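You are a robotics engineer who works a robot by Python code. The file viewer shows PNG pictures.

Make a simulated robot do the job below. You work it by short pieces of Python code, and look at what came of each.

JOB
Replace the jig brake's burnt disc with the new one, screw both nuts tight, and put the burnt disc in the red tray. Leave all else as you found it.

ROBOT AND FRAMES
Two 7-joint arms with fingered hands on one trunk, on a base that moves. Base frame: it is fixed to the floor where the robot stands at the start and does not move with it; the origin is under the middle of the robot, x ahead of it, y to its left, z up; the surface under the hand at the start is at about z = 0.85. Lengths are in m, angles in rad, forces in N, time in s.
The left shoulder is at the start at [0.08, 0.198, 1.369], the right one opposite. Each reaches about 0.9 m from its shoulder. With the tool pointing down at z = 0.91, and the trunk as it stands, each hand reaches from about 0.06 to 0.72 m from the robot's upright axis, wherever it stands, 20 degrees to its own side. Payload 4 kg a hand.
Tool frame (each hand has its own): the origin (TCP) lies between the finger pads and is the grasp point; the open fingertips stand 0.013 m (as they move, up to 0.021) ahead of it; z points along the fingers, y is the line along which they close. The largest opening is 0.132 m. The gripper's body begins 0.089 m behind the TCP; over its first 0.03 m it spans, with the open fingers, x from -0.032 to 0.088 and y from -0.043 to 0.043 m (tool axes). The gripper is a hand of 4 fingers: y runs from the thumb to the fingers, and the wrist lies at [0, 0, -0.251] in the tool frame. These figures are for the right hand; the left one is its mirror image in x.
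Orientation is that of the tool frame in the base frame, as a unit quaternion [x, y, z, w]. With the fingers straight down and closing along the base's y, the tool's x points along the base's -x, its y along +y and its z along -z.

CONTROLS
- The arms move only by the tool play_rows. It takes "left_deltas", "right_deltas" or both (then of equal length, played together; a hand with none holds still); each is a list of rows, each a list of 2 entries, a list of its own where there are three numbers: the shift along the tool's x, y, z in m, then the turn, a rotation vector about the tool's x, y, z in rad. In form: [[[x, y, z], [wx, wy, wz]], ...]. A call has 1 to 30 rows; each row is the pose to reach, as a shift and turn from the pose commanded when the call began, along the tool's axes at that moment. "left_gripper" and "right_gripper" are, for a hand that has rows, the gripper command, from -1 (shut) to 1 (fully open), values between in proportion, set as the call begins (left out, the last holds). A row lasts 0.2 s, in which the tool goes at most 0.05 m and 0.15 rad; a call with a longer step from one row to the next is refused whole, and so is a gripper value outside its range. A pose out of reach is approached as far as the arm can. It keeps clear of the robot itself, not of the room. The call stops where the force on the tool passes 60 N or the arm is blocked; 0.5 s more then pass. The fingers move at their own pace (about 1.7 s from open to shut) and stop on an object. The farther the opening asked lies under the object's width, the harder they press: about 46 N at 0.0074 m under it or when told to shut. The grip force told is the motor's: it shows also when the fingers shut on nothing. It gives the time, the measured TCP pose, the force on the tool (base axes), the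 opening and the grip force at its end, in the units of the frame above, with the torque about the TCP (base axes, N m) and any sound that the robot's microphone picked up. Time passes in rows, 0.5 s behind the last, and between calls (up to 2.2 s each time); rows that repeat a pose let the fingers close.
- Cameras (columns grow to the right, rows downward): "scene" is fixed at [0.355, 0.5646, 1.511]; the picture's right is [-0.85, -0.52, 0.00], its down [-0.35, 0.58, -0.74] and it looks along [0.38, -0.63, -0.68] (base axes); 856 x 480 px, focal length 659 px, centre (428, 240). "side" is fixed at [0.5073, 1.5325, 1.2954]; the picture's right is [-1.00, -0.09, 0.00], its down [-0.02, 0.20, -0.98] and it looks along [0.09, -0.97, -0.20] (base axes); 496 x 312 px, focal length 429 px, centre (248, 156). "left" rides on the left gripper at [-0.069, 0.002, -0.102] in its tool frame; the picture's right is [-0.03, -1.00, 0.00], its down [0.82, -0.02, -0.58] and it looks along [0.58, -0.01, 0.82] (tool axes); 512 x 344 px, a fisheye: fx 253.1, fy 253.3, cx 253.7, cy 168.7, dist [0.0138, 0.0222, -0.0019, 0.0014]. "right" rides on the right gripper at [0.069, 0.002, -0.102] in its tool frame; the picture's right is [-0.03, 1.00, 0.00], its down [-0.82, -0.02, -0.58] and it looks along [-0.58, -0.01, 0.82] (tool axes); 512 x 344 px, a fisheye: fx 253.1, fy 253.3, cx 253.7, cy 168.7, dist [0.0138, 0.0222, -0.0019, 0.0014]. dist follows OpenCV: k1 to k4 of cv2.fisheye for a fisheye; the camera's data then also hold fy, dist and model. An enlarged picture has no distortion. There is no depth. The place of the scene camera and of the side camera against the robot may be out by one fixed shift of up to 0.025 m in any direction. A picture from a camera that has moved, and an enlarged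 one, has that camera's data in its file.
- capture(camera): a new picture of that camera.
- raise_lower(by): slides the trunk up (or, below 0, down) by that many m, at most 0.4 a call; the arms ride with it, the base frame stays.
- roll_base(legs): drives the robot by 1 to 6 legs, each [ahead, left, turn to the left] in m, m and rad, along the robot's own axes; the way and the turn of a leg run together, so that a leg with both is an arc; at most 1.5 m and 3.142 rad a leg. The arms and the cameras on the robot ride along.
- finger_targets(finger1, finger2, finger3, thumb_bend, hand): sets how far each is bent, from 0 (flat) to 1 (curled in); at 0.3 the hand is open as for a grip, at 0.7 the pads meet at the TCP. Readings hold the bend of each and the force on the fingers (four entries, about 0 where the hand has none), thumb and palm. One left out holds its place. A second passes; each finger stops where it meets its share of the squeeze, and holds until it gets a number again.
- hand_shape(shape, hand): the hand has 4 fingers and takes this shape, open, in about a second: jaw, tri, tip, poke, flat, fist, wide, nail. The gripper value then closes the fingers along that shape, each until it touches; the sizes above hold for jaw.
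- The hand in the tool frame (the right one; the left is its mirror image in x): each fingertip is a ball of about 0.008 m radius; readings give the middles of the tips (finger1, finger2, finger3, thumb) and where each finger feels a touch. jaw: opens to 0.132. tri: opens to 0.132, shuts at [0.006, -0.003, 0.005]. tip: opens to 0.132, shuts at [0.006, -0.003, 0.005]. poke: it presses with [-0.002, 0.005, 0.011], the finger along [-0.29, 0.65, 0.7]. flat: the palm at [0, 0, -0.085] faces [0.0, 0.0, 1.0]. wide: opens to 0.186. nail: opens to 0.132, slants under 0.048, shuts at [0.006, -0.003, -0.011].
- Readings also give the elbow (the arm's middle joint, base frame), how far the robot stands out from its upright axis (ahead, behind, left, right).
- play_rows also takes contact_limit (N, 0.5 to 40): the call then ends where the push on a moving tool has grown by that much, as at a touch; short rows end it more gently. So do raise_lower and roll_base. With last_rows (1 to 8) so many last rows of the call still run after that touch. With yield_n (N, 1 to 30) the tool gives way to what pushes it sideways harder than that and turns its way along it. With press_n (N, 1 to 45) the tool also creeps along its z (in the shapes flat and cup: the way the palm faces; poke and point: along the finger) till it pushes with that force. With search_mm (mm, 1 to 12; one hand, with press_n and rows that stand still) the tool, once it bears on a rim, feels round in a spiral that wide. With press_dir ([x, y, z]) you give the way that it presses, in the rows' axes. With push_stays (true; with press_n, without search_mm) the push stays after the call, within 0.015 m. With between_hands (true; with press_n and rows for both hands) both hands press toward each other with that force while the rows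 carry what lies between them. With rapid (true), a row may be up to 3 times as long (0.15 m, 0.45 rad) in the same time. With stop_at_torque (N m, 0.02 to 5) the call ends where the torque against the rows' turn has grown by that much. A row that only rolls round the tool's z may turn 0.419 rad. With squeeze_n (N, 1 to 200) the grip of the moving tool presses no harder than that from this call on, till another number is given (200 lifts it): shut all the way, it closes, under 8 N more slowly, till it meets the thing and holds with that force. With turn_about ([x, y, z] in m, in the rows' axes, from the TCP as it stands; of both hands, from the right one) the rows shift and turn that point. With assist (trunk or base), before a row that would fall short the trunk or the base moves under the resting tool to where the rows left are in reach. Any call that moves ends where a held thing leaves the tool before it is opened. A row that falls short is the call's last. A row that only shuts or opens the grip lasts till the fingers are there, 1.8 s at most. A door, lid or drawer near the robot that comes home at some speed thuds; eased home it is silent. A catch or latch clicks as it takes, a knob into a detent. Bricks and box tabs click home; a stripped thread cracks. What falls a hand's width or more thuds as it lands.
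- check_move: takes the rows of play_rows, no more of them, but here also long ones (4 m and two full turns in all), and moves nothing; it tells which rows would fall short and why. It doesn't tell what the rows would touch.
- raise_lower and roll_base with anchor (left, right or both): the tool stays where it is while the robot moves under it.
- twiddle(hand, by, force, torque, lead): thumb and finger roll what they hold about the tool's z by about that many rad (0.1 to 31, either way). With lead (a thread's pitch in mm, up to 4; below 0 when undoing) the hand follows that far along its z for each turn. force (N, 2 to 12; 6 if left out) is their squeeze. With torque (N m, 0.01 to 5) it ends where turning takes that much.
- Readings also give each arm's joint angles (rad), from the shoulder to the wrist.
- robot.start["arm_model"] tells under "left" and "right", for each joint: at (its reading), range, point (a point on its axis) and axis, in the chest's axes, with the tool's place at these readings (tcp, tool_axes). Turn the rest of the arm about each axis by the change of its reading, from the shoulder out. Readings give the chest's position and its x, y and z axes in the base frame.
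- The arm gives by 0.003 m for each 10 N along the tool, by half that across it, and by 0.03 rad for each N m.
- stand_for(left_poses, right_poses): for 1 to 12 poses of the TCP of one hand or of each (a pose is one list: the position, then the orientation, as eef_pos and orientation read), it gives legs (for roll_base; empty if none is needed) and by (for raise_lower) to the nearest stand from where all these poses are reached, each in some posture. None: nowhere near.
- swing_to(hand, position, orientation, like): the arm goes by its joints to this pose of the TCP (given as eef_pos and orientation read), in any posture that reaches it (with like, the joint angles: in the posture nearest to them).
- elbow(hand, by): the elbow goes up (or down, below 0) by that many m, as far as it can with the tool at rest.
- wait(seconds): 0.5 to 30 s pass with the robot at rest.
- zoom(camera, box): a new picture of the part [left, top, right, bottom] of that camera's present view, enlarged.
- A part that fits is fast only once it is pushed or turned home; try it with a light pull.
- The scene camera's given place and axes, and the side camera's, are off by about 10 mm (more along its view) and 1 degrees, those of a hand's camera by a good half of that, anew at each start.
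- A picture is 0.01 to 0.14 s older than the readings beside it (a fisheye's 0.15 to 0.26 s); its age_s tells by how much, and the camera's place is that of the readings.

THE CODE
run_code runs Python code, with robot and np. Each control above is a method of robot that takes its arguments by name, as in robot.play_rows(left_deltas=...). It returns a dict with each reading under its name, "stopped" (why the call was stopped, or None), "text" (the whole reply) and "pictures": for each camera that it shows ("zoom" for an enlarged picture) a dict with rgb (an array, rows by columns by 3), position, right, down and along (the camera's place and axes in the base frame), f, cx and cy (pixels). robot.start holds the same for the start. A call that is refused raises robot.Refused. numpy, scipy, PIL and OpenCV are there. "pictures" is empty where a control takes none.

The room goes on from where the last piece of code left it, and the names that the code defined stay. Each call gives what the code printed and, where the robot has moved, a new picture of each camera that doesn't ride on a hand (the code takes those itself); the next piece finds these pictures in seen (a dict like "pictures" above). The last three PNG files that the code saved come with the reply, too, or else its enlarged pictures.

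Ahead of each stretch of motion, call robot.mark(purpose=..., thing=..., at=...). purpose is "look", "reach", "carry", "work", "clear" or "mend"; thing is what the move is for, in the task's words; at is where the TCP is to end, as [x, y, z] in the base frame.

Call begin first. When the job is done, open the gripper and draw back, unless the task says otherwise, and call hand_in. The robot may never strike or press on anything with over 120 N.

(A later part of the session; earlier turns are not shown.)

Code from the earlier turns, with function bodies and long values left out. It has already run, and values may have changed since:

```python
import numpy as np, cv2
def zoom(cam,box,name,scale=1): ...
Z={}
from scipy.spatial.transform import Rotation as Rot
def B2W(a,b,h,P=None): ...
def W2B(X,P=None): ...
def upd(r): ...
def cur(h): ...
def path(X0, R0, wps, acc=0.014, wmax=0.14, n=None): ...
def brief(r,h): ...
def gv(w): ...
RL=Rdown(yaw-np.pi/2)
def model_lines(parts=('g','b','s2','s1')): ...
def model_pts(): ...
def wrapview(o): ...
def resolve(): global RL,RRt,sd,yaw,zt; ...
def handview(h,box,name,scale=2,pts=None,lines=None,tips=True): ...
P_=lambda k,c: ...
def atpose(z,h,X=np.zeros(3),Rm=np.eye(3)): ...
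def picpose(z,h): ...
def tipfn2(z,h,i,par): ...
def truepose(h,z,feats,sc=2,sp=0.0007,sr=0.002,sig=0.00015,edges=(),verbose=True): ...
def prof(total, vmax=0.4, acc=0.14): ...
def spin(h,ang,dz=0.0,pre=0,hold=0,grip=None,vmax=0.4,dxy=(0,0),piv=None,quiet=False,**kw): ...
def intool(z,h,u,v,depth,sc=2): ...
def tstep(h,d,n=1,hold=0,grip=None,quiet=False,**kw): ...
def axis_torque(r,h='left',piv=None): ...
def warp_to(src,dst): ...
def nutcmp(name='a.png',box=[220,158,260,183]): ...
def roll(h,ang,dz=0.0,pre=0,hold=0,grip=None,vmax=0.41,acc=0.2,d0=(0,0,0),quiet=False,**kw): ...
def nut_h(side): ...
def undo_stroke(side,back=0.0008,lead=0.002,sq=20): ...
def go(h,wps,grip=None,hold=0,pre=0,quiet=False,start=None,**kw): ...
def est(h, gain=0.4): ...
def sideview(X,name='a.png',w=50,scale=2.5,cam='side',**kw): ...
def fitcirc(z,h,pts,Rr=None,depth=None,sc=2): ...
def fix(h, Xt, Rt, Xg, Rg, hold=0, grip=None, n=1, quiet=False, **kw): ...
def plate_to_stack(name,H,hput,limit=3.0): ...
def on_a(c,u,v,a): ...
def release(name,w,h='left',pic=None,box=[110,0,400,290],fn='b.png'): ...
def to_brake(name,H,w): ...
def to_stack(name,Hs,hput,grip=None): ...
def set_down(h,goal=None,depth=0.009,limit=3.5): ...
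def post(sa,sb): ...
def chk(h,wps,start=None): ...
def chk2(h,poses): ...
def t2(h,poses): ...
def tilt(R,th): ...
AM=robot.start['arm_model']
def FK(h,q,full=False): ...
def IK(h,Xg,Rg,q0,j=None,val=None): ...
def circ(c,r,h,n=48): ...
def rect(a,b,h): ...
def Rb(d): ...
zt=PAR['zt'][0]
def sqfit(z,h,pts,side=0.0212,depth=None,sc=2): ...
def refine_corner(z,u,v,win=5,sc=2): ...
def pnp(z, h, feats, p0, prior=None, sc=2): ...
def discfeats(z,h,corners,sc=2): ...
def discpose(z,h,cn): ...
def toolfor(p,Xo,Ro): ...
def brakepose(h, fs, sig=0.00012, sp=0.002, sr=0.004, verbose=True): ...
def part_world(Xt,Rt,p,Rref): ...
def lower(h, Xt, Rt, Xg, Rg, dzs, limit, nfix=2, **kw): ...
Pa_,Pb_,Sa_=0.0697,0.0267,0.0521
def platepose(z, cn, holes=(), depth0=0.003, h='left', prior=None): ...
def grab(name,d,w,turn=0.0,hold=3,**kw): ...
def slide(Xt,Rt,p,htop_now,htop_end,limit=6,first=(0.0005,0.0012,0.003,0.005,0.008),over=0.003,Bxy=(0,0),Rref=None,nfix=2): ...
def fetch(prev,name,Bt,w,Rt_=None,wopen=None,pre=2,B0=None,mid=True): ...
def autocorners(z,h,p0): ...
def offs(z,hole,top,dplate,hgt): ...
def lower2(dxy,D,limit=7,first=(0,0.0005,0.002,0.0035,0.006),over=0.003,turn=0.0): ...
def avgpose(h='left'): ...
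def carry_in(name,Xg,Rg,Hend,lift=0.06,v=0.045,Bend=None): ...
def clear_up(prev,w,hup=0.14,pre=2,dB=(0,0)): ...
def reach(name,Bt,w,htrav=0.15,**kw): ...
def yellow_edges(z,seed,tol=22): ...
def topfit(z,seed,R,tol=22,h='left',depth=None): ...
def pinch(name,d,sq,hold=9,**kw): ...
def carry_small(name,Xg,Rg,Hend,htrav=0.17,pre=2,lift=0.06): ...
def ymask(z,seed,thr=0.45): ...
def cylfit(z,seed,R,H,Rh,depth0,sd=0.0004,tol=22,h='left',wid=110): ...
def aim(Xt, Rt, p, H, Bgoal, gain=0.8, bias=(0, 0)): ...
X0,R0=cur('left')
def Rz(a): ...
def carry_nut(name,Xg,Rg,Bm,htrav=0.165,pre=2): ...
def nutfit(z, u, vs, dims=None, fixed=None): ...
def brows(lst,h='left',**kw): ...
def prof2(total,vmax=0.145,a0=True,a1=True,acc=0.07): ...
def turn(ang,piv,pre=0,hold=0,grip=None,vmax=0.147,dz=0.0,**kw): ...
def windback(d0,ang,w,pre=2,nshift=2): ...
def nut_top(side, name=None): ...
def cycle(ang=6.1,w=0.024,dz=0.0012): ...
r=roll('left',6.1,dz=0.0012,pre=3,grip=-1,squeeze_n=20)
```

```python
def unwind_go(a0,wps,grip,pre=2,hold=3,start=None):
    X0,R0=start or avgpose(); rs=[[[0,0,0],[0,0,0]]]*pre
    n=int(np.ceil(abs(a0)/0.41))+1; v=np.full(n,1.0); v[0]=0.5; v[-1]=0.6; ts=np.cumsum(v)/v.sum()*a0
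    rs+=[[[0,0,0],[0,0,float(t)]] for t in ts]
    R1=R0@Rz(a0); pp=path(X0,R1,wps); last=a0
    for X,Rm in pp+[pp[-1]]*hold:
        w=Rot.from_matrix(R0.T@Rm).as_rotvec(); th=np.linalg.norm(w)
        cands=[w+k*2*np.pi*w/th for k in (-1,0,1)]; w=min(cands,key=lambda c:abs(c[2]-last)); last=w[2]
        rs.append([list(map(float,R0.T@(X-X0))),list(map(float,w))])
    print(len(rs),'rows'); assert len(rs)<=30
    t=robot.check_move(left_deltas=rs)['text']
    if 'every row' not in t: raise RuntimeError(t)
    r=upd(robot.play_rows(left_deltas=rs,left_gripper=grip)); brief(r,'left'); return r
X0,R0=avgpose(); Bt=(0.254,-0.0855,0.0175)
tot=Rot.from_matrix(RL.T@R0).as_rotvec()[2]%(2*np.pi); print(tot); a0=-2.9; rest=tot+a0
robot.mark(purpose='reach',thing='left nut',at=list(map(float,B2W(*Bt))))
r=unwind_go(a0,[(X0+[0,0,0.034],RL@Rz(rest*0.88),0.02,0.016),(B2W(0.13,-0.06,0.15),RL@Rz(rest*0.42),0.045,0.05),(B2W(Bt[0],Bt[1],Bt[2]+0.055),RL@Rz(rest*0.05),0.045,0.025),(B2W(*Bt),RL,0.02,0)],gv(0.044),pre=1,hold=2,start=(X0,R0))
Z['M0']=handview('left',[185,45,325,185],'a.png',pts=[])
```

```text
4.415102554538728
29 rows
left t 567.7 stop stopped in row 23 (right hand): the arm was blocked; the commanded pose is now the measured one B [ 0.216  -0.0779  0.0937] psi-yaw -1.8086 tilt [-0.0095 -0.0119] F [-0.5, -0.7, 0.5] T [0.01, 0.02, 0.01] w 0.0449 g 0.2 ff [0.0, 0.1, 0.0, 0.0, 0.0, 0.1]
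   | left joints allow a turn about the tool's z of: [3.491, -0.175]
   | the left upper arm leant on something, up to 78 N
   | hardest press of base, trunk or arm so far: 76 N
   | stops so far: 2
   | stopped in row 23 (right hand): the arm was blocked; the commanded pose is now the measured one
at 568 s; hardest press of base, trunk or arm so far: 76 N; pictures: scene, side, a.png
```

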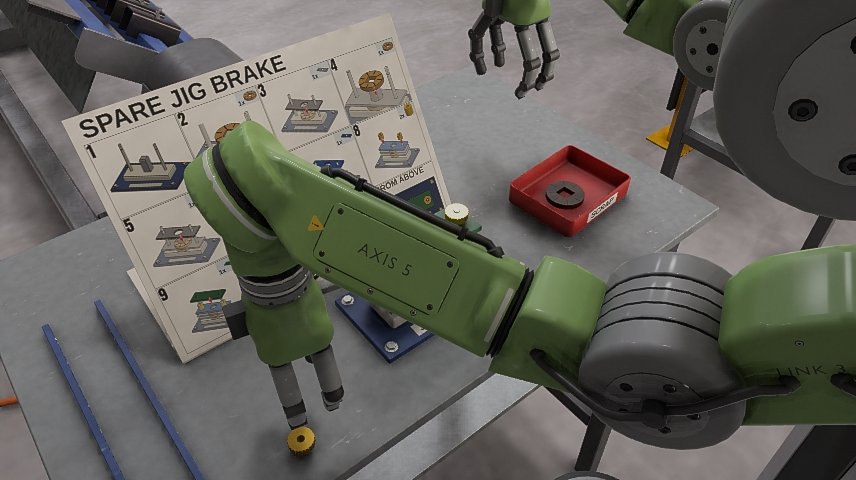

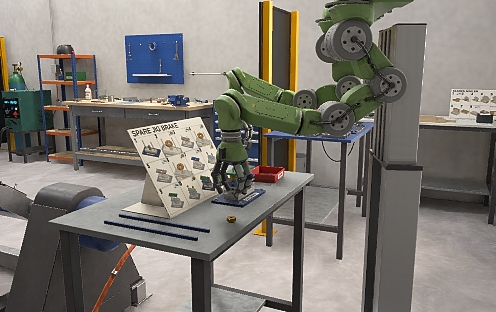

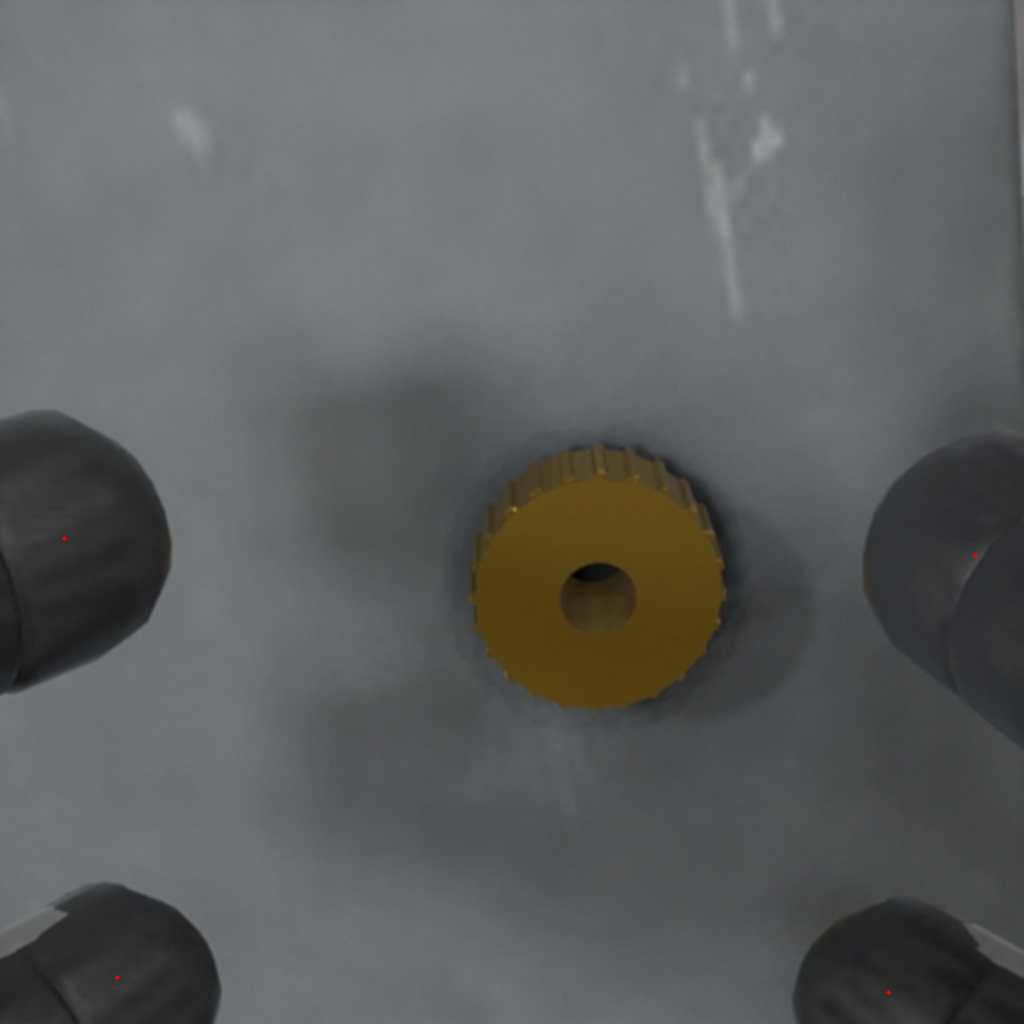

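```python
print(r['text'])
z=zoom('side',[300,0,460,150],'a.png',2)
q=np.array(r['left_joint angles']); X,Rt,P=FK('left',q,True); print(P)
print(AM['left']['range'])
```

```text
time: 567.7
left_eef_pos: [0.6634, 0.3003, 0.9444]
left_orientation: [0.879, 0.476, -0.007, 0.003]
left_force: [-0.5, -0.7, 0.5]
left_ft_torque: [0.01, 0.02, 0.01]
left_grip_width: 0.0449
left_grasp_force: 0.2
left_shape: tip
left_bend: [0.56, 0.57, 0.57, 0.56]
left_finger forces: [0.0, 0.1, 0.0, 0.0, 0.0, 0.1]
left_fingertips: [[-0.018, 0.0293, 0.0051], [0.0175, 0.0297, 0.005], [0.0179, -0.0297, 0.0053], [-0.0181, -0.0296, 0.0053]]
left_joint angles: [0.152, -0.745, 1.51, 1.049, 0.855, -2.3, 0.11]
left_elbow: [0.3603, 0.2601, 1.1559]
right_eef_pos: [0.7112, -0.2434, 1.0098]
right_orientation: [-0.576, 0.817, -0.003, 0.0]
right_force: [-0.7, 0.4, 0.8]
right_ft_torque: [0.03, 0.02, 0.03]
right_grip_width: 0.0663
right_grasp_force: 0.0
right_shape: jaw
right_bend: [0.5, 0.5, 0.5, 0.5]
right_finger forces: [0.0, 0.1, 0.0, 0.1, 0.1, 0.1]
right_fingertips: [[0.018, 0.0414, 0.0046], [-0.0182, 0.0404, 0.0053], [-0.018, -0.0408, 0.0039], [0.0189, -0.0411, 0.0049]]
right_joint angles: [0.267, -0.452, 1.529, 0.888, 2.101, 2.567, -0.96]
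right_elbow: [0.4266, -0.1657, 1.1777]
left joints allow a turn about the tool's z of: [3.491, -0.175]
the left upper arm leant on something, up to 78 N
trunk travel left (down, up): [-0.787, 0.053]
robot x, y, heading: [0.2527, 0.0545, 0.001]
stands out: [0.531, 0.275, 0.309, 0.392]
chest position: [0.2572, 0.0549, 1.3779]
chest axes: [[1.0, 0.0031, -0.0012], [-0.0031, 1.0, 0.0004], [0.0012, -0.0004, 1.0]]
hardest press of base, trunk or arm so far: 76 N
stops so far: 2
stopped in row 23 (right hand): the arm was blocked; the commanded pose is now the measured one
[[0.333  0.2522 1.4783]
 [0.3332 0.2522 1.3783]
 [0.2208 0.2348 1.2547]
 [0.3616 0.2568 1.1588]
 [0.4637 0.2728 1.1474]
 [0.6626 0.3039 1.1977]
 [0.6623 0.3029 1.1277]]
[[-1.8675, 1.8675], [-1.15192, 2.16421], [-0.45379, 1.65806], [0.03491, 2.56563], [-2.86234, 2.86234], [-2.86234, 2.86234], [-3.00197, 3.00197]]
at 568 s; hardest press of base, trunk or arm so far: 76 N; pictures: a.png
```

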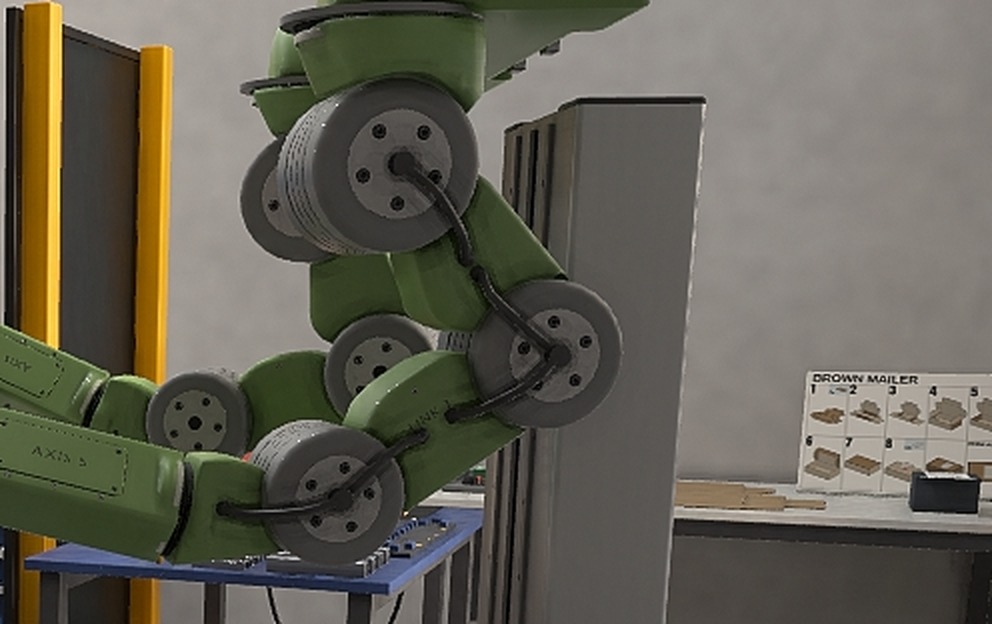

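```python
q0=np.array(r['left_joint angles']); X0,R0=cur('left')
for nm,(Xg_,Rg_) in {'now':(X0,R0),'nut':(B2W(0.254,-0.0855,0.016),RL),'nut up':(B2W(0.254,-0.0855,0.07),RL),'mid':(B2W(0.18,-0.03,0.15),RL@Rz(-0.9)),'mid2':(B2W(0.2,0.02,0.15),RL@Rz(-0.9)),'studL':(B2W(0.052,-0.018,0.16),RL@Rz(-1.8))}.items():
    print(nm)
    for j3 in (1.5,1.3,1.1,0.9,0.7):
        q,e=IK('left',Xg_,Rg_,q0,2,j3); P=FK('left',q,True)[2]
        print('  ',q.round(2),round(e,3),'J3',P[2].round(3),'J4',P[3].round(3))
```

```text
now
   [ 0.15 -0.73  1.5   1.04  0.85 -2.3   0.11] 0.0 J3 [0.223 0.235 1.253] J4 [0.364 0.257 1.158]
   [ 0.15 -0.62  1.3   1.21  0.96 -2.45  0.22] 0.0 J3 [0.236 0.238 1.242] J4 [0.368 0.258 1.134]
   [ 0.15 -0.51  1.1   1.38  1.08 -2.6   0.34] 0.0 J3 [0.252 0.24  1.232] J4 [0.374 0.259 1.112]
   [ 0.15 -0.4   0.9   1.53  1.23 -2.78  0.49] 0.0 J3 [0.268 0.242 1.224] J4 [0.379 0.259 1.094]
   [ 0.15 -0.32  0.71  1.69  1.31 -2.86  0.57] 0.03 J3 [0.281 0.244 1.219] J4 [0.378 0.259 1.077]
nut
   [ 0.25 -0.68  1.5   0.73  0.6  -1.89  0.01] 0.0 J3 [0.231 0.226 1.248] J4 [0.374 0.263 1.16 ]
   [ 0.25 -0.61  1.3   0.94  0.66 -2.    0.07] 0.0 J3 [0.241 0.229 1.24 ] J4 [0.372 0.262 1.134]
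   [ 0.25 -0.52  1.1   1.13  0.73 -2.11  0.13] 0.0 J3 [0.253 0.232 1.232] J4 [0.371 0.262 1.112]
   [ 0.25 -0.42  0.9   1.29  0.79 -2.21  0.19] 0.0 J3 [0.267 0.235 1.225] J4 [0.372 0.262 1.093]
   [ 0.25 -0.32  0.7   1.45  0.84 -2.3   0.25] 0.0 J3 [0.282 0.239 1.219] J4 [0.374 0.263 1.076]
nut up
   [ 0.25 -0.69  1.5   0.92  0.75 -2.15  0.15] 0.0 J3 [0.23  0.226 1.249] J4 [0.372 0.262 1.159]
   [ 0.25 -0.6   1.3   1.11  0.83 -2.28  0.23] 0.0 J3 [0.242 0.229 1.239] J4 [0.374 0.263 1.135]
   [ 0.25 -0.5   1.1   1.28  0.92 -2.41  0.32] 0.0 J3 [0.256 0.232 1.231] J4 [0.377 0.264 1.113]
   [ 0.25 -0.39  0.9   1.44  1.01 -2.53  0.42] 0.0 J3 [0.271 0.236 1.223] J4 [0.381 0.265 1.094]
   [ 0.25 -0.28  0.7   1.58  1.12 -2.66  0.52] 0.0 J3 [0.288 0.241 1.217] J4 [0.386 0.266 1.078]
mid
   [-0.01 -0.56  1.5   1.03  1.06 -2.59  1.62] 0.0 J3 [0.244 0.253 1.236] J4 [0.401 0.252 1.166]
   [-0.01 -0.45  1.3   1.2   1.26 -2.82  1.82] 0.0 J3 [0.26  0.253 1.227] J4 [0.409 0.252 1.143]
   [-0.01 -0.41  1.12  1.41  1.3  -2.86  1.86] 0.059 J3 [0.266 0.253 1.224] J4 [0.403 0.252 1.121]
   [-0.01 -0.36  0.94  1.6   1.3  -2.86  1.86] 0.12 J3 [0.274 0.253 1.221] J4 [0.397 0.252 1.101]
   [-0.01 -0.29  0.75  1.78  1.3  -2.86  1.86] 0.174 J3 [0.285 0.253 1.217] J4 [0.392 0.252 1.083]
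mid2
   [-0.   -0.32  1.5   0.71  0.94 -2.43  1.49] 0.0 J3 [0.281 0.252 1.219] J4 [0.45  0.252 1.189]
   [-0.   -0.25  1.3   0.93  1.08 -2.61  1.63] 0.0 J3 [0.292 0.252 1.215] J4 [0.456 0.252 1.164]
   [-0.   -0.16  1.1   1.11  1.27 -2.83  1.83] 0.0 J3 [0.306 0.252 1.213] J4 [0.463 0.252 1.143]
   [-0.   -0.13  0.93  1.32  1.3  -2.86  1.86] 0.059 J3 [0.312 0.252 1.212] J4 [0.458 0.252 1.121]
   [-0.   -0.08  0.74  1.52  1.3  -2.86  1.86] 0.12 J3 [0.32  0.252 1.211] J4 [0.452 0.252 1.1  ]
studL
   [-0.37 -0.58  1.5   1.09  1.14 -2.69  2.97] 0.0 J3 [0.247 0.285 1.238] J4 [0.393 0.23  1.165]
   [-0.36 -0.53  1.32  1.29  1.21 -2.76  3.  ] 0.047 J3 [0.253 0.283 1.234] J4 [0.389 0.232 1.141]
   [-0.36 -0.49  1.14  1.49  1.23 -2.78  3.  ] 0.104 J3 [0.26 0.28 1.23] J4 [0.383 0.234 1.119]
   [-0.36 -0.42  0.96  1.68  1.24 -2.8   3.  ] 0.158 J3 [0.269 0.276 1.225] J4 [0.378 0.236 1.099]
   [-0.36 -0.34  0.76  1.85  1.25 -2.81  3.  ] 0.206 J3 [0.28  0.272 1.22 ] J4 [0.375 0.237 1.081]
at 568 s; hardest press of base, trunk or arm so far: 76 N; pictures: none, as the robot has not moved
```

```python
robot.mark(purpose='mend',thing='left nut',at=list(map(float,cur('left')[0])))
r=upd(robot.elbow(hand='left',by=-0.055)); brief(r,'left')
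q=np.array(r['left_joint angles']); print(q,FK('left',q,True)[2][2])
```

```text
left t 568.6 stop None B [ 0.2165 -0.0774  0.0936] psi-yaw -1.8086 tilt [-0.0067 -0.0128] F [1.0, -0.2, -1.0] T [-0.01, -0.02, 0.01] w 0.0449 g 0.1 ff [0.1, 0.0, 0.0, 0.0, 0.0, 0.0]
   | the left upper arm leant on something, up to 57 N
   | hardest press of base, trunk or arm so far: 76 N
   | stops so far: 2
[ 0.15  -0.745  1.51   1.049  0.853 -2.299  0.11 ] [0.2212 0.2354 1.2547]
at 569 s; hardest press of base, trunk or arm so far: 76 N; pictures: scene, side
```

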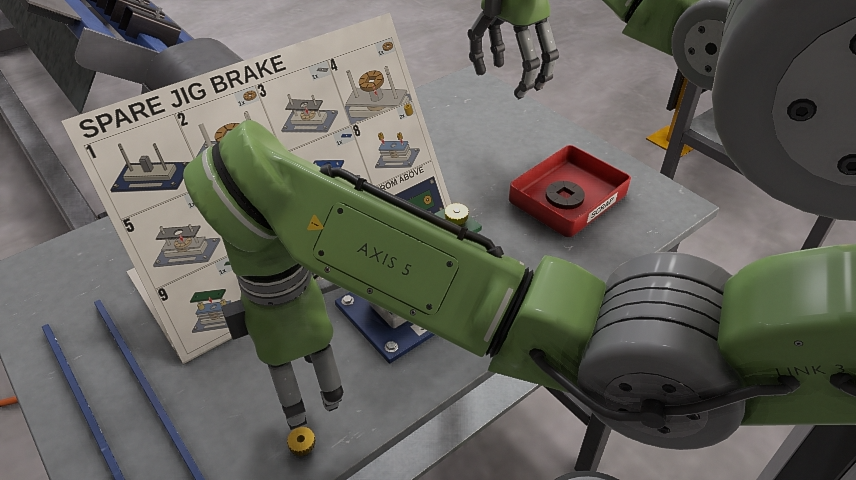

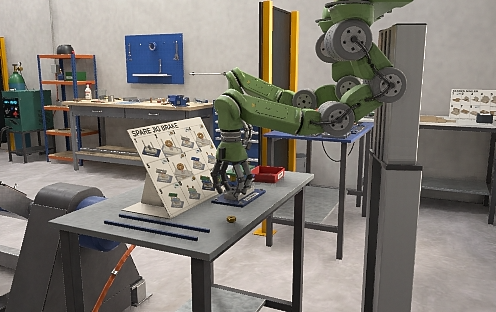

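```python
print([l for l in r['text'].split('\n') if not l.startswith(('left_','right_'))])
X0,R0=cur('left')
for d in [(0.04,0,0),(0.04,-0.02,0),(0.03,-0.04,0.02),(0,-0.04,0.03),(0.06,0.0,-0.02)]:
    pp=[(X0+np.array(d)*f,R0) for f in (0.2,0.5,0.8,1)]
    q,e=IK('left',X0+d,R0,np.array(r['left_joint angles']),2,1.5)
    print(d,t2('left',pp),FK('left',q,True)[2][2])
```

```text
['time: 568.6', 'the left upper arm leant on something, up to 57 N', 'trunk travel left (down, up): [-0.787, 0.053]', 'robot x, y, heading: [0.2527, 0.0545, 0.001]', 'stands out: [0.532, 0.275, 0.309, 0.393]', 'chest position: [0.2576, 0.0553, 1.3779]', 'chest axes: [[1.0, 0.0031, -0.0015], [-0.0031, 1.0, 0.0001], [0.0015, -0.0001, 1.0]]', 'hardest press of base, trunk or arm so far: 76 N', 'stops so far: 2']
(0.04, 0, 0) every row is in reach [0.2466 0.2407 1.2351]
(0.04, -0.02, 0) every row is in reach [0.2446 0.2453 1.236 ]
(0.03, -0.04, 0.02) every row is in reach [0.239  0.2498 1.2395]
(0, -0.04, 0.03) every row is in reach [0.2227 0.249  1.2522]
(0.06, 0.0, -0.02) every row is in reach [0.2594 0.243  1.2279]
at 569 s; hardest press of base, trunk or arm so far: 76 N; pictures: scene, side
```

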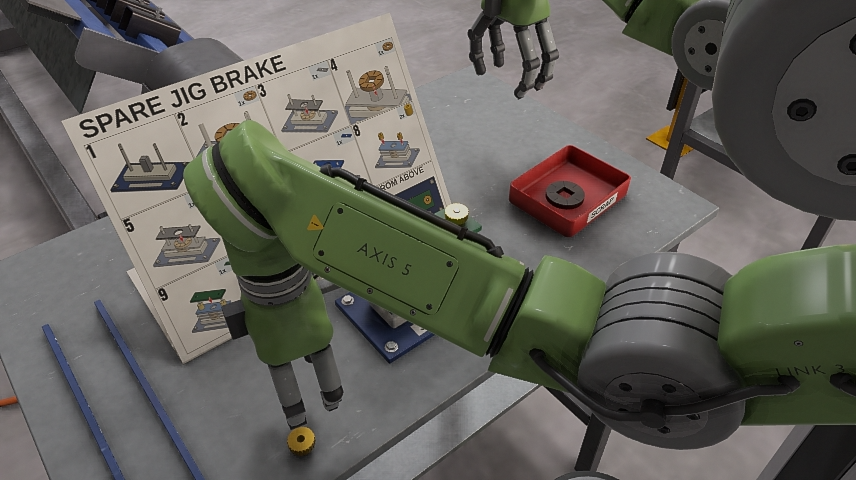

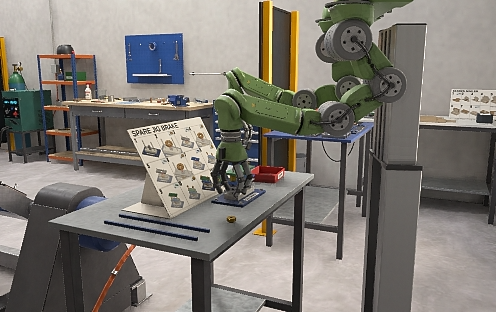

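```python
X0,R0=cur('left'); Xe=X0+[0.045,-0.02,0]
robot.mark(purpose='mend',thing='left nut',at=list(map(float,Xe)))
r=go('left',[(Xe,R0,0.014,0)])
q=np.array(r['left_joint angles']); print(q,FK('left',q,True)[2][2])
```

```text
left t 570.1 stop None B [ 0.2143 -0.0298  0.0929] psi-yaw -1.7997 tilt [-0.0084 -0.0137] F [-0.1, -0.5, 0.4] T [0.02, 0.01, 0.0] w 0.0449 g 0.1 ff [0.1, 0.0, 0.0, 0.0, 0.0, 0.0]
   | left joints allow a turn about the tool's z of: [3.491, -2.793]
   | the left upper arm leant on something, up to 44 N
   | hardest press of base, trunk or arm so far: 76 N
   | stops so far: 2
[ 0.08  -0.541  1.466  0.876  0.84  -2.278  0.175] [0.2476 0.2468 1.2332]
at 570 s; hardest press of base, trunk or arm so far: 76 N; pictures: scene, side
```

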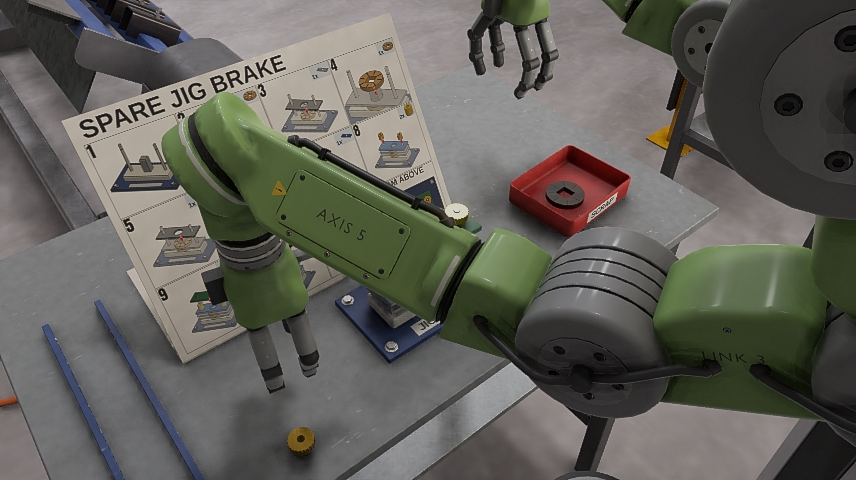

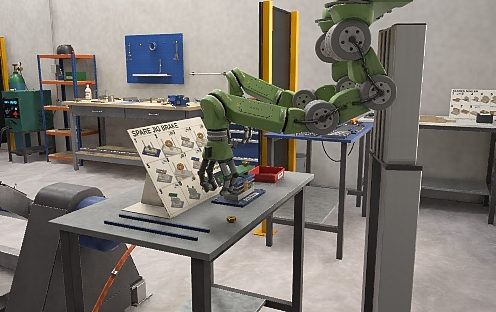

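```python
r=upd(robot.elbow(hand='left',by=-0.065)); brief(r,'left')
q=np.array(r['left_joint angles']); print(q,FK('left',q,True)[2][2:4])
```

```text
left t 571.1 stop None B [ 0.2145 -0.03    0.093 ] psi-yaw -1.7997 tilt [-0.0084 -0.0137] F [-0.2, -0.5, 0.0] T [0.01, 0.0, -0.04] w 0.0449 g 0.1 ff [0.0, 0.0, 0.0, 0.0, 0.0, 0.0]
   | hardest press of base, trunk or arm so far: 76 N
   | stops so far: 2
[ 0.082 -0.541  1.466  0.878  0.84  -2.278  0.173] [[0.2474 0.2466 1.2332]
 [0.4027 0.2598 1.1611]]
at 571 s; hardest press of base, trunk or arm so far: 76 N; pictures: scene, side
```

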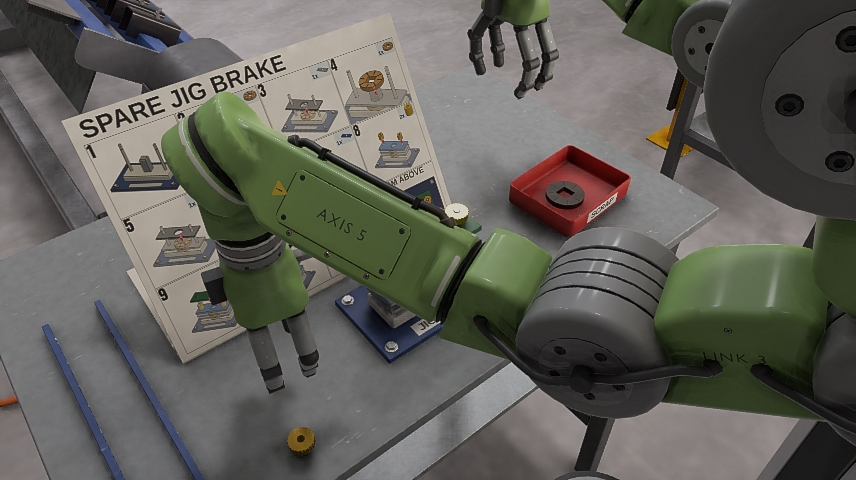

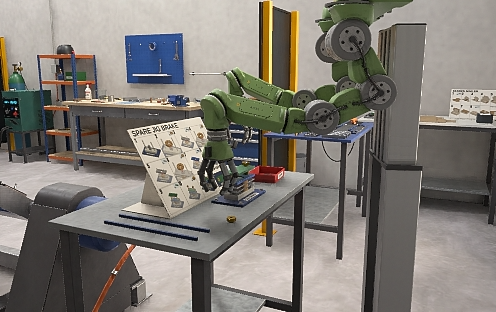

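```python
q0=np.array(r['left_joint angles']); Xe=B2W(0.254,-0.0855,0.07)
q1,e=IK('left',Xe,RL,q0,2,0.9); print(q1,e)
for t in np.linspace(0,1,6):
    X,Rt,P=FK('left',q0+(q1-q0)*t,True); print(W2B(X),Rt[:2,2],P[2],P[3][2].round(3))
robot.mark(purpose='reach',thing='left nut',at=list(map(float,B2W(0.254,-0.0855,0.016))))
r=upd(robot.swing_to(hand='left',position=list(map(float,Xe)),orientation=list(map(float,Rot.from_matrix(RL).as_quat())),like=list(map(float,q1)))); brief(r,'left')
q=np.array(r['left_joint angles']); print(q,FK('left',q,True)[2][2:4])
Z['M1']=handview('left',[185,45,325,185],'a.png',pts=[])
```

```text
[ 0.2445 -0.3924  0.9     1.4404  1.0184 -2.5429  0.4301] 6.679505468583323e-14
[ 0.2132 -0.0323  0.0945] [-0.0051 -0.0132] [0.2474 0.2466 1.2332] 1.161
[ 0.2225 -0.0407  0.0881] [-0.0061 -0.0137] [0.252  0.2443 1.2307] 1.146
[ 0.2313 -0.0503  0.0823] [-0.006  -0.0127] [0.2567 0.2423 1.2284] 1.131
[ 0.2395 -0.0611  0.0774] [-0.005  -0.0102] [0.2615 0.2406 1.2261] 1.118
[ 0.2471 -0.0728  0.0732] [-0.0029 -0.006 ] [0.2663 0.2393 1.224 ] 1.105
[ 0.254  -0.0855  0.07  ] [0. 0.] [0.2713 0.2382 1.222 ] 1.093
left t 572.6 stop None B [ 0.2541 -0.0861  0.0696] psi-yaw -1.5686 tilt [-0.0023  0.0033] F [0.3, -0.3, -0.2] T [-0.01, 0.01, 0.04] w 0.0449 g 0.0 ff [0.1, 0.0, 0.1, 0.1, 0.0, 0.0]
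   | hardest press of base, trunk or arm so far: 76 N
   | stops so far: 2
[ 0.248 -0.681  1.452  0.988  0.77  -2.192  0.183] [[0.231  0.2277 1.2467]
 [0.3695 0.2632 1.1515]]
at 573 s; hardest press of base, trunk or arm so far: 76 N; pictures: scene, side, a.png
```

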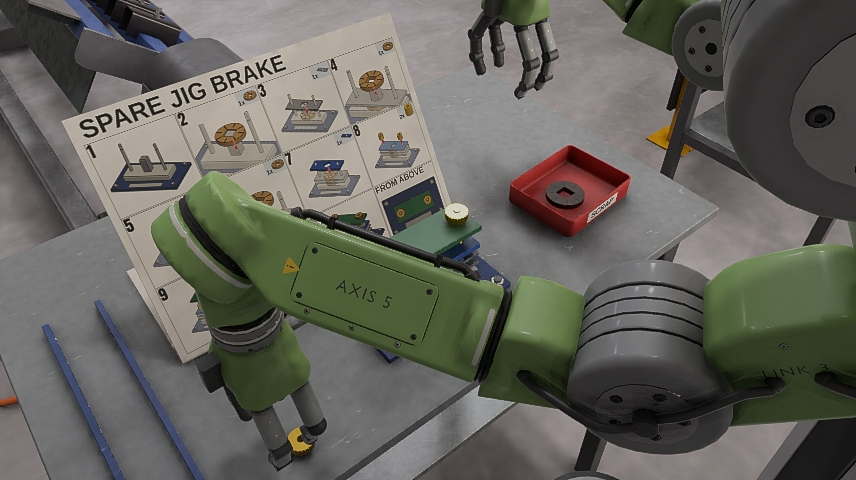

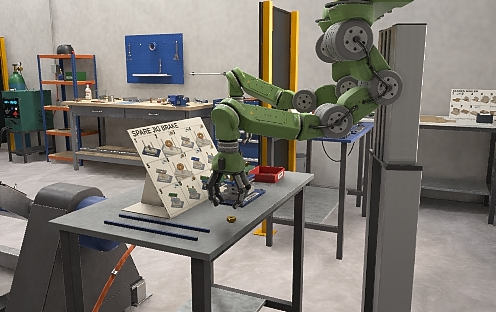

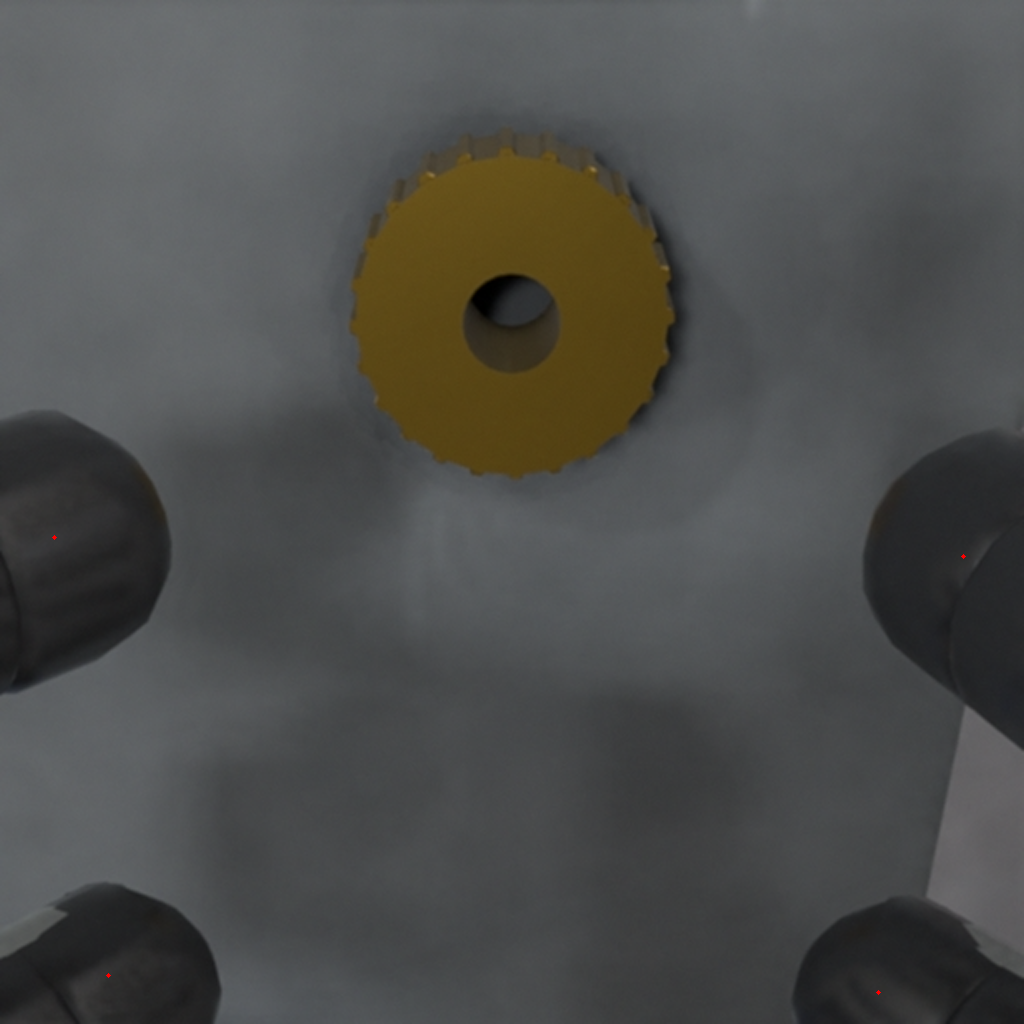

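```python
T=intool(Z['M1'],'left',512,323,0.0696-0.0145); print(T)
X0,R0=avgpose(); Xn=X0+R0@T; print('nut',W2B(Xn))
Xe=Xn-RL@np.array([-0.0178,0.0007,0.0]); Xe[2]=zt+0.0175
r=go('left',[(Xe,RL,0.010,0)],hold=3,start=(X0,R0))
q=np.array(r['left_joint angles']); print(q,FK('left',q,True)[2][2:4])
Z['M2']=handview('left',[185,45,325,185],'a.png',pts=[])
```

```text
[-0.0181  0.0003  0.0551]
nut [ 0.2361 -0.0864  0.0146]
left t 574.5 stop None B [ 0.2529 -0.0879  0.0184] psi-yaw -1.5703 tilt [-0.0012  0.0016] F [0.4, -0.7, -0.2] T [-0.01, 0.01, 0.01] w 0.0449 g 0.0 ff [0.0, 0.0, 0.1, 0.0, 0.0, 0.0]
   | left joints allow a turn about the tool's z of: [3.316, -1.92]
   | hardest press of base, trunk or arm so far: 76 N
   | stops so far: 2
[ 0.25  -0.628  1.302  0.974  0.675 -2.023  0.082] [[0.2378 0.2293 1.2413]
 [0.3667 0.2626 1.1327]]
at 575 s; hardest press of base, trunk or arm so far: 76 N; pictures: scene, side, a.png
```

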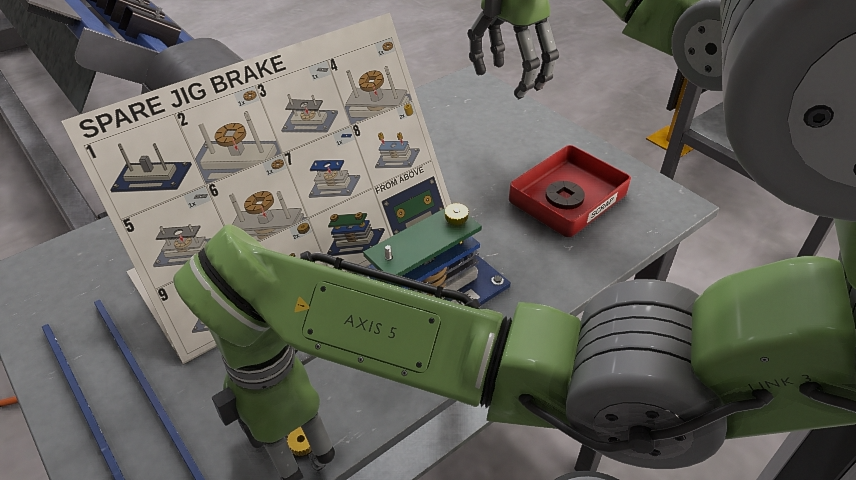

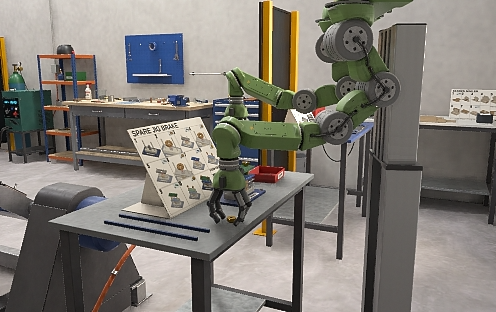

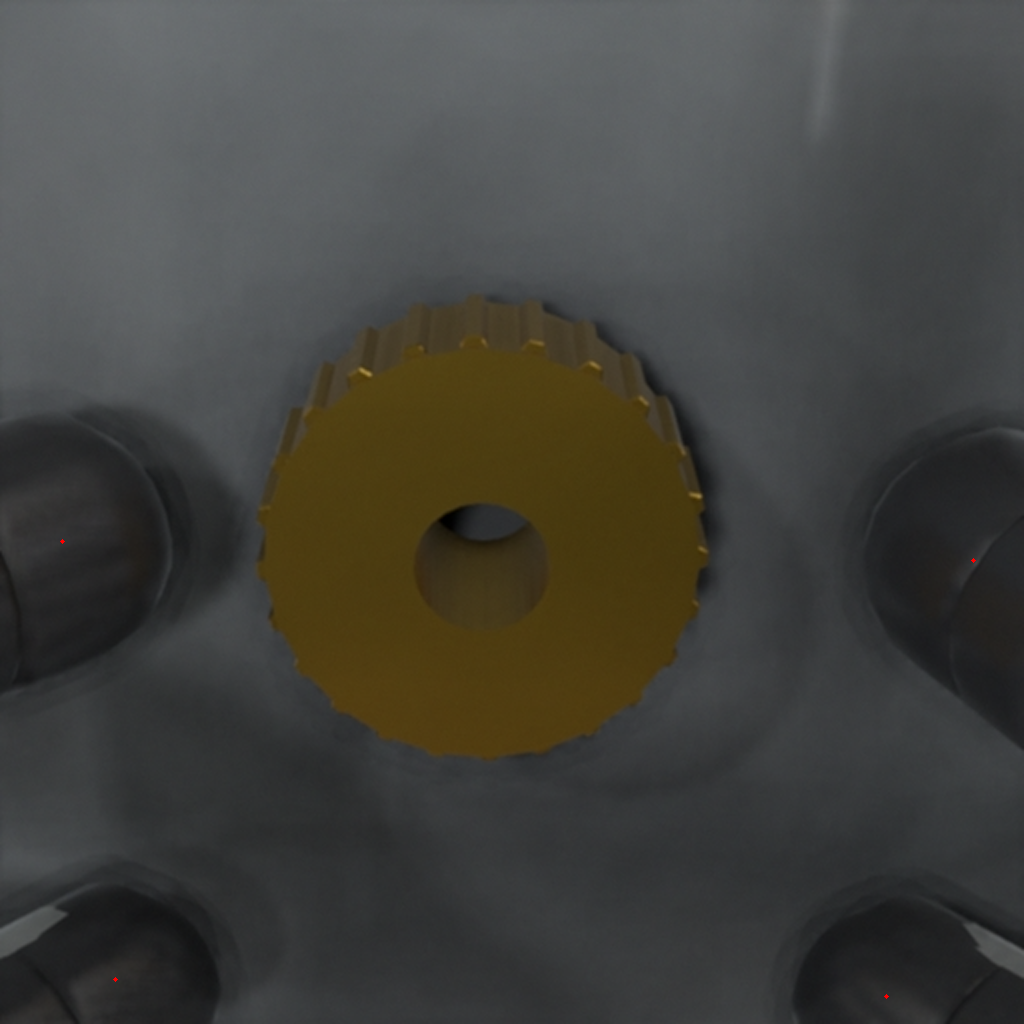

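```python
T=intool(Z['M2'],'left',482,567,0.0027); print(T)
r=pinch('left nut',T-np.array([-0.0177,0.0008,0.0004]),9,hold=10)
Z['M3']=handview('left',[185,45,325,185],'a.png',pts=[])
q=np.array(r['left_joint angles']); print(q,FK('left',q,True)[2][2:4])
```

```text
[-0.0179  0.0027  0.0027]
left t 577.2 stop None B [ 0.2537 -0.0851  0.016 ] psi-yaw -1.5703 tilt [-0.0012  0.0016] F [-0.8, -0.2, 0.6] T [0.02, 0.0, 0.01] w 0.0119 g 9.2 ff [7.2, 0.0, 0.1, 0.0, 7.4, 0.0]
   | left_touch: [[-0.0193, 0.0156, 0.0046], -, -, [-0.0176, -0.0111, 0.0048]]
   | left joints allow a turn about the tool's z of: [3.316, -2.269]
   | hardest press of base, trunk or arm so far: 76 N
   | stops so far: 2
[ 0.244 -0.618  1.293  0.967  0.67  -2.014  0.08 ] [[0.2391 0.2303 1.2403]
 [0.3683 0.2628 1.1318]]
at 577 s; hardest press of base, trunk or arm so far: 76 N; pictures: scene, side, a.png
```

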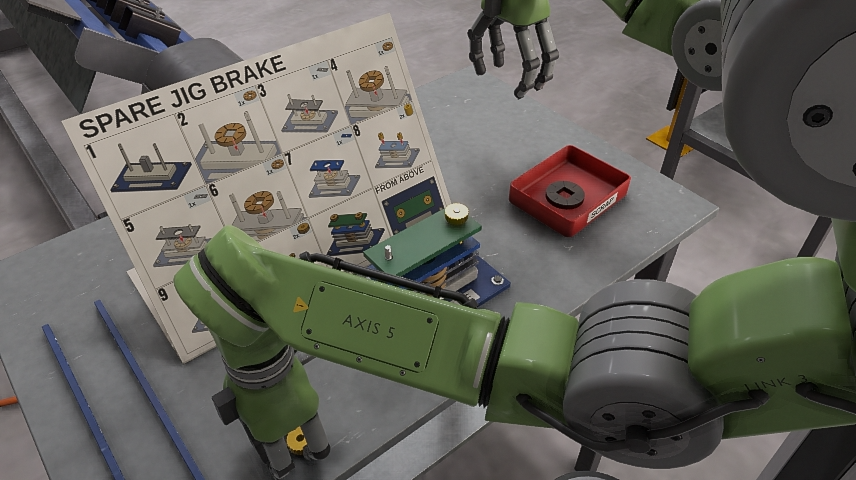

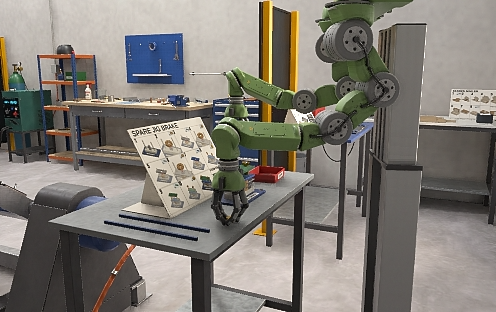

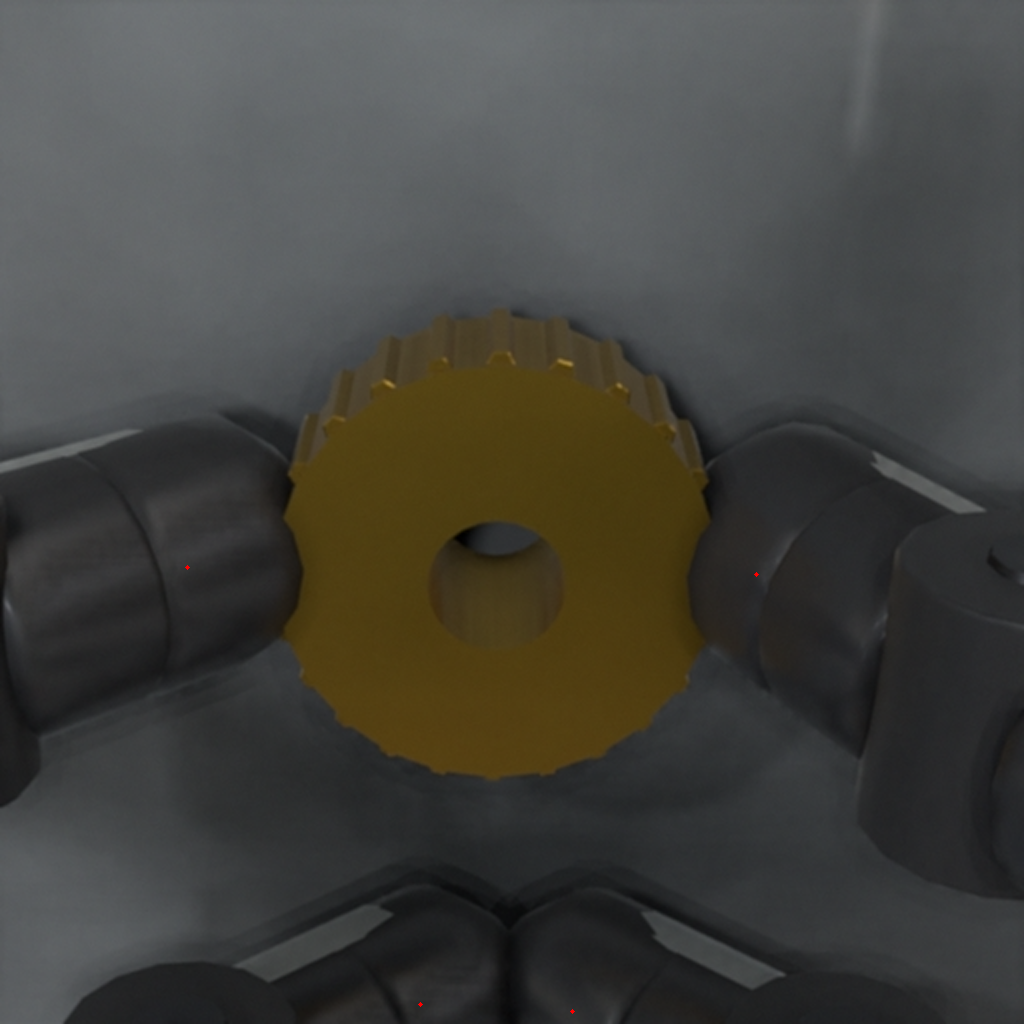

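```python
qn=intool(Z['M3'],'left',497,585,0.0015); print(qn)
Rg=RL@Rz(-1.8); Xg=B2W(Sa_,0,0.1203+0.015+0.0055)-Rg@qn
X0,R0=avgpose(); Xu=Xg.copy(); Xu[2]=zt+0.16; Xe=Xg.copy(); Xe[2]=zt+0.125
robot.mark(purpose='carry',thing='left nut',at=list(map(float,Xe)))
r=go('left',[(B2W(0.254,-0.075,0.045),RL@Rz(-0.08),0.012,0.02),(B2W(0.215,0.0,0.12),RL@Rz(-0.6),0.028,0.04),(B2W(0.12,0.0,0.16),RL@Rz(-1.3),0.03,0.03),(Xu,Rg,0.025,0.012),(Xg,Rg,0.012,0)],hold=3,start=(X0,R0))
q=np.array(r['left_joint angles']); print(q,FK('left',q,True)[2][2:4])
Z['M4']=handview('left',[185,45,325,185],'a.png',pts=model_pts(),tips=False)
Z['M4w']=handview('left',[84,0,428,344],'b.png',pts=model_pts(),tips=False,lines=model_lines(('g',))[:1])
Z['M4s']=sideview(B2W(Sa_,0,0.125),'c.png',w=30,scale=2.2)
```

```text
[-0.0173  0.0017  0.0015]
left t 581.9 stop None B [ 0.0466 -0.0141  0.1416] psi-yaw 0.2243 tilt [ 0.0016 -0.0061] F [-0.1, -0.3, -0.2] T [0.0, 0.02, 0.0] w 0.0114 g 9.3 ff [7.8, 0.1, 0.0, 0.0, 7.8, 0.1]
   | left_touch: [[-0.0192, 0.0148, 0.0048], -, -, [-0.018, -0.0117, 0.0048]]
   | left joints allow a turn about the tool's z of: [6.109, -0.175]
   | hardest press of base, trunk or arm so far: 76 N
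   | stops so far: 2
[-0.382 -0.663  1.63   0.935  0.942 -2.435  2.773] [[0.2374 0.2918 1.2449]
 [0.385  0.2331 1.1794]]
at 582 s; hardest press of base, trunk or arm so far: 76 N; pictures: scene, side, a.png, b.png, c.png
```

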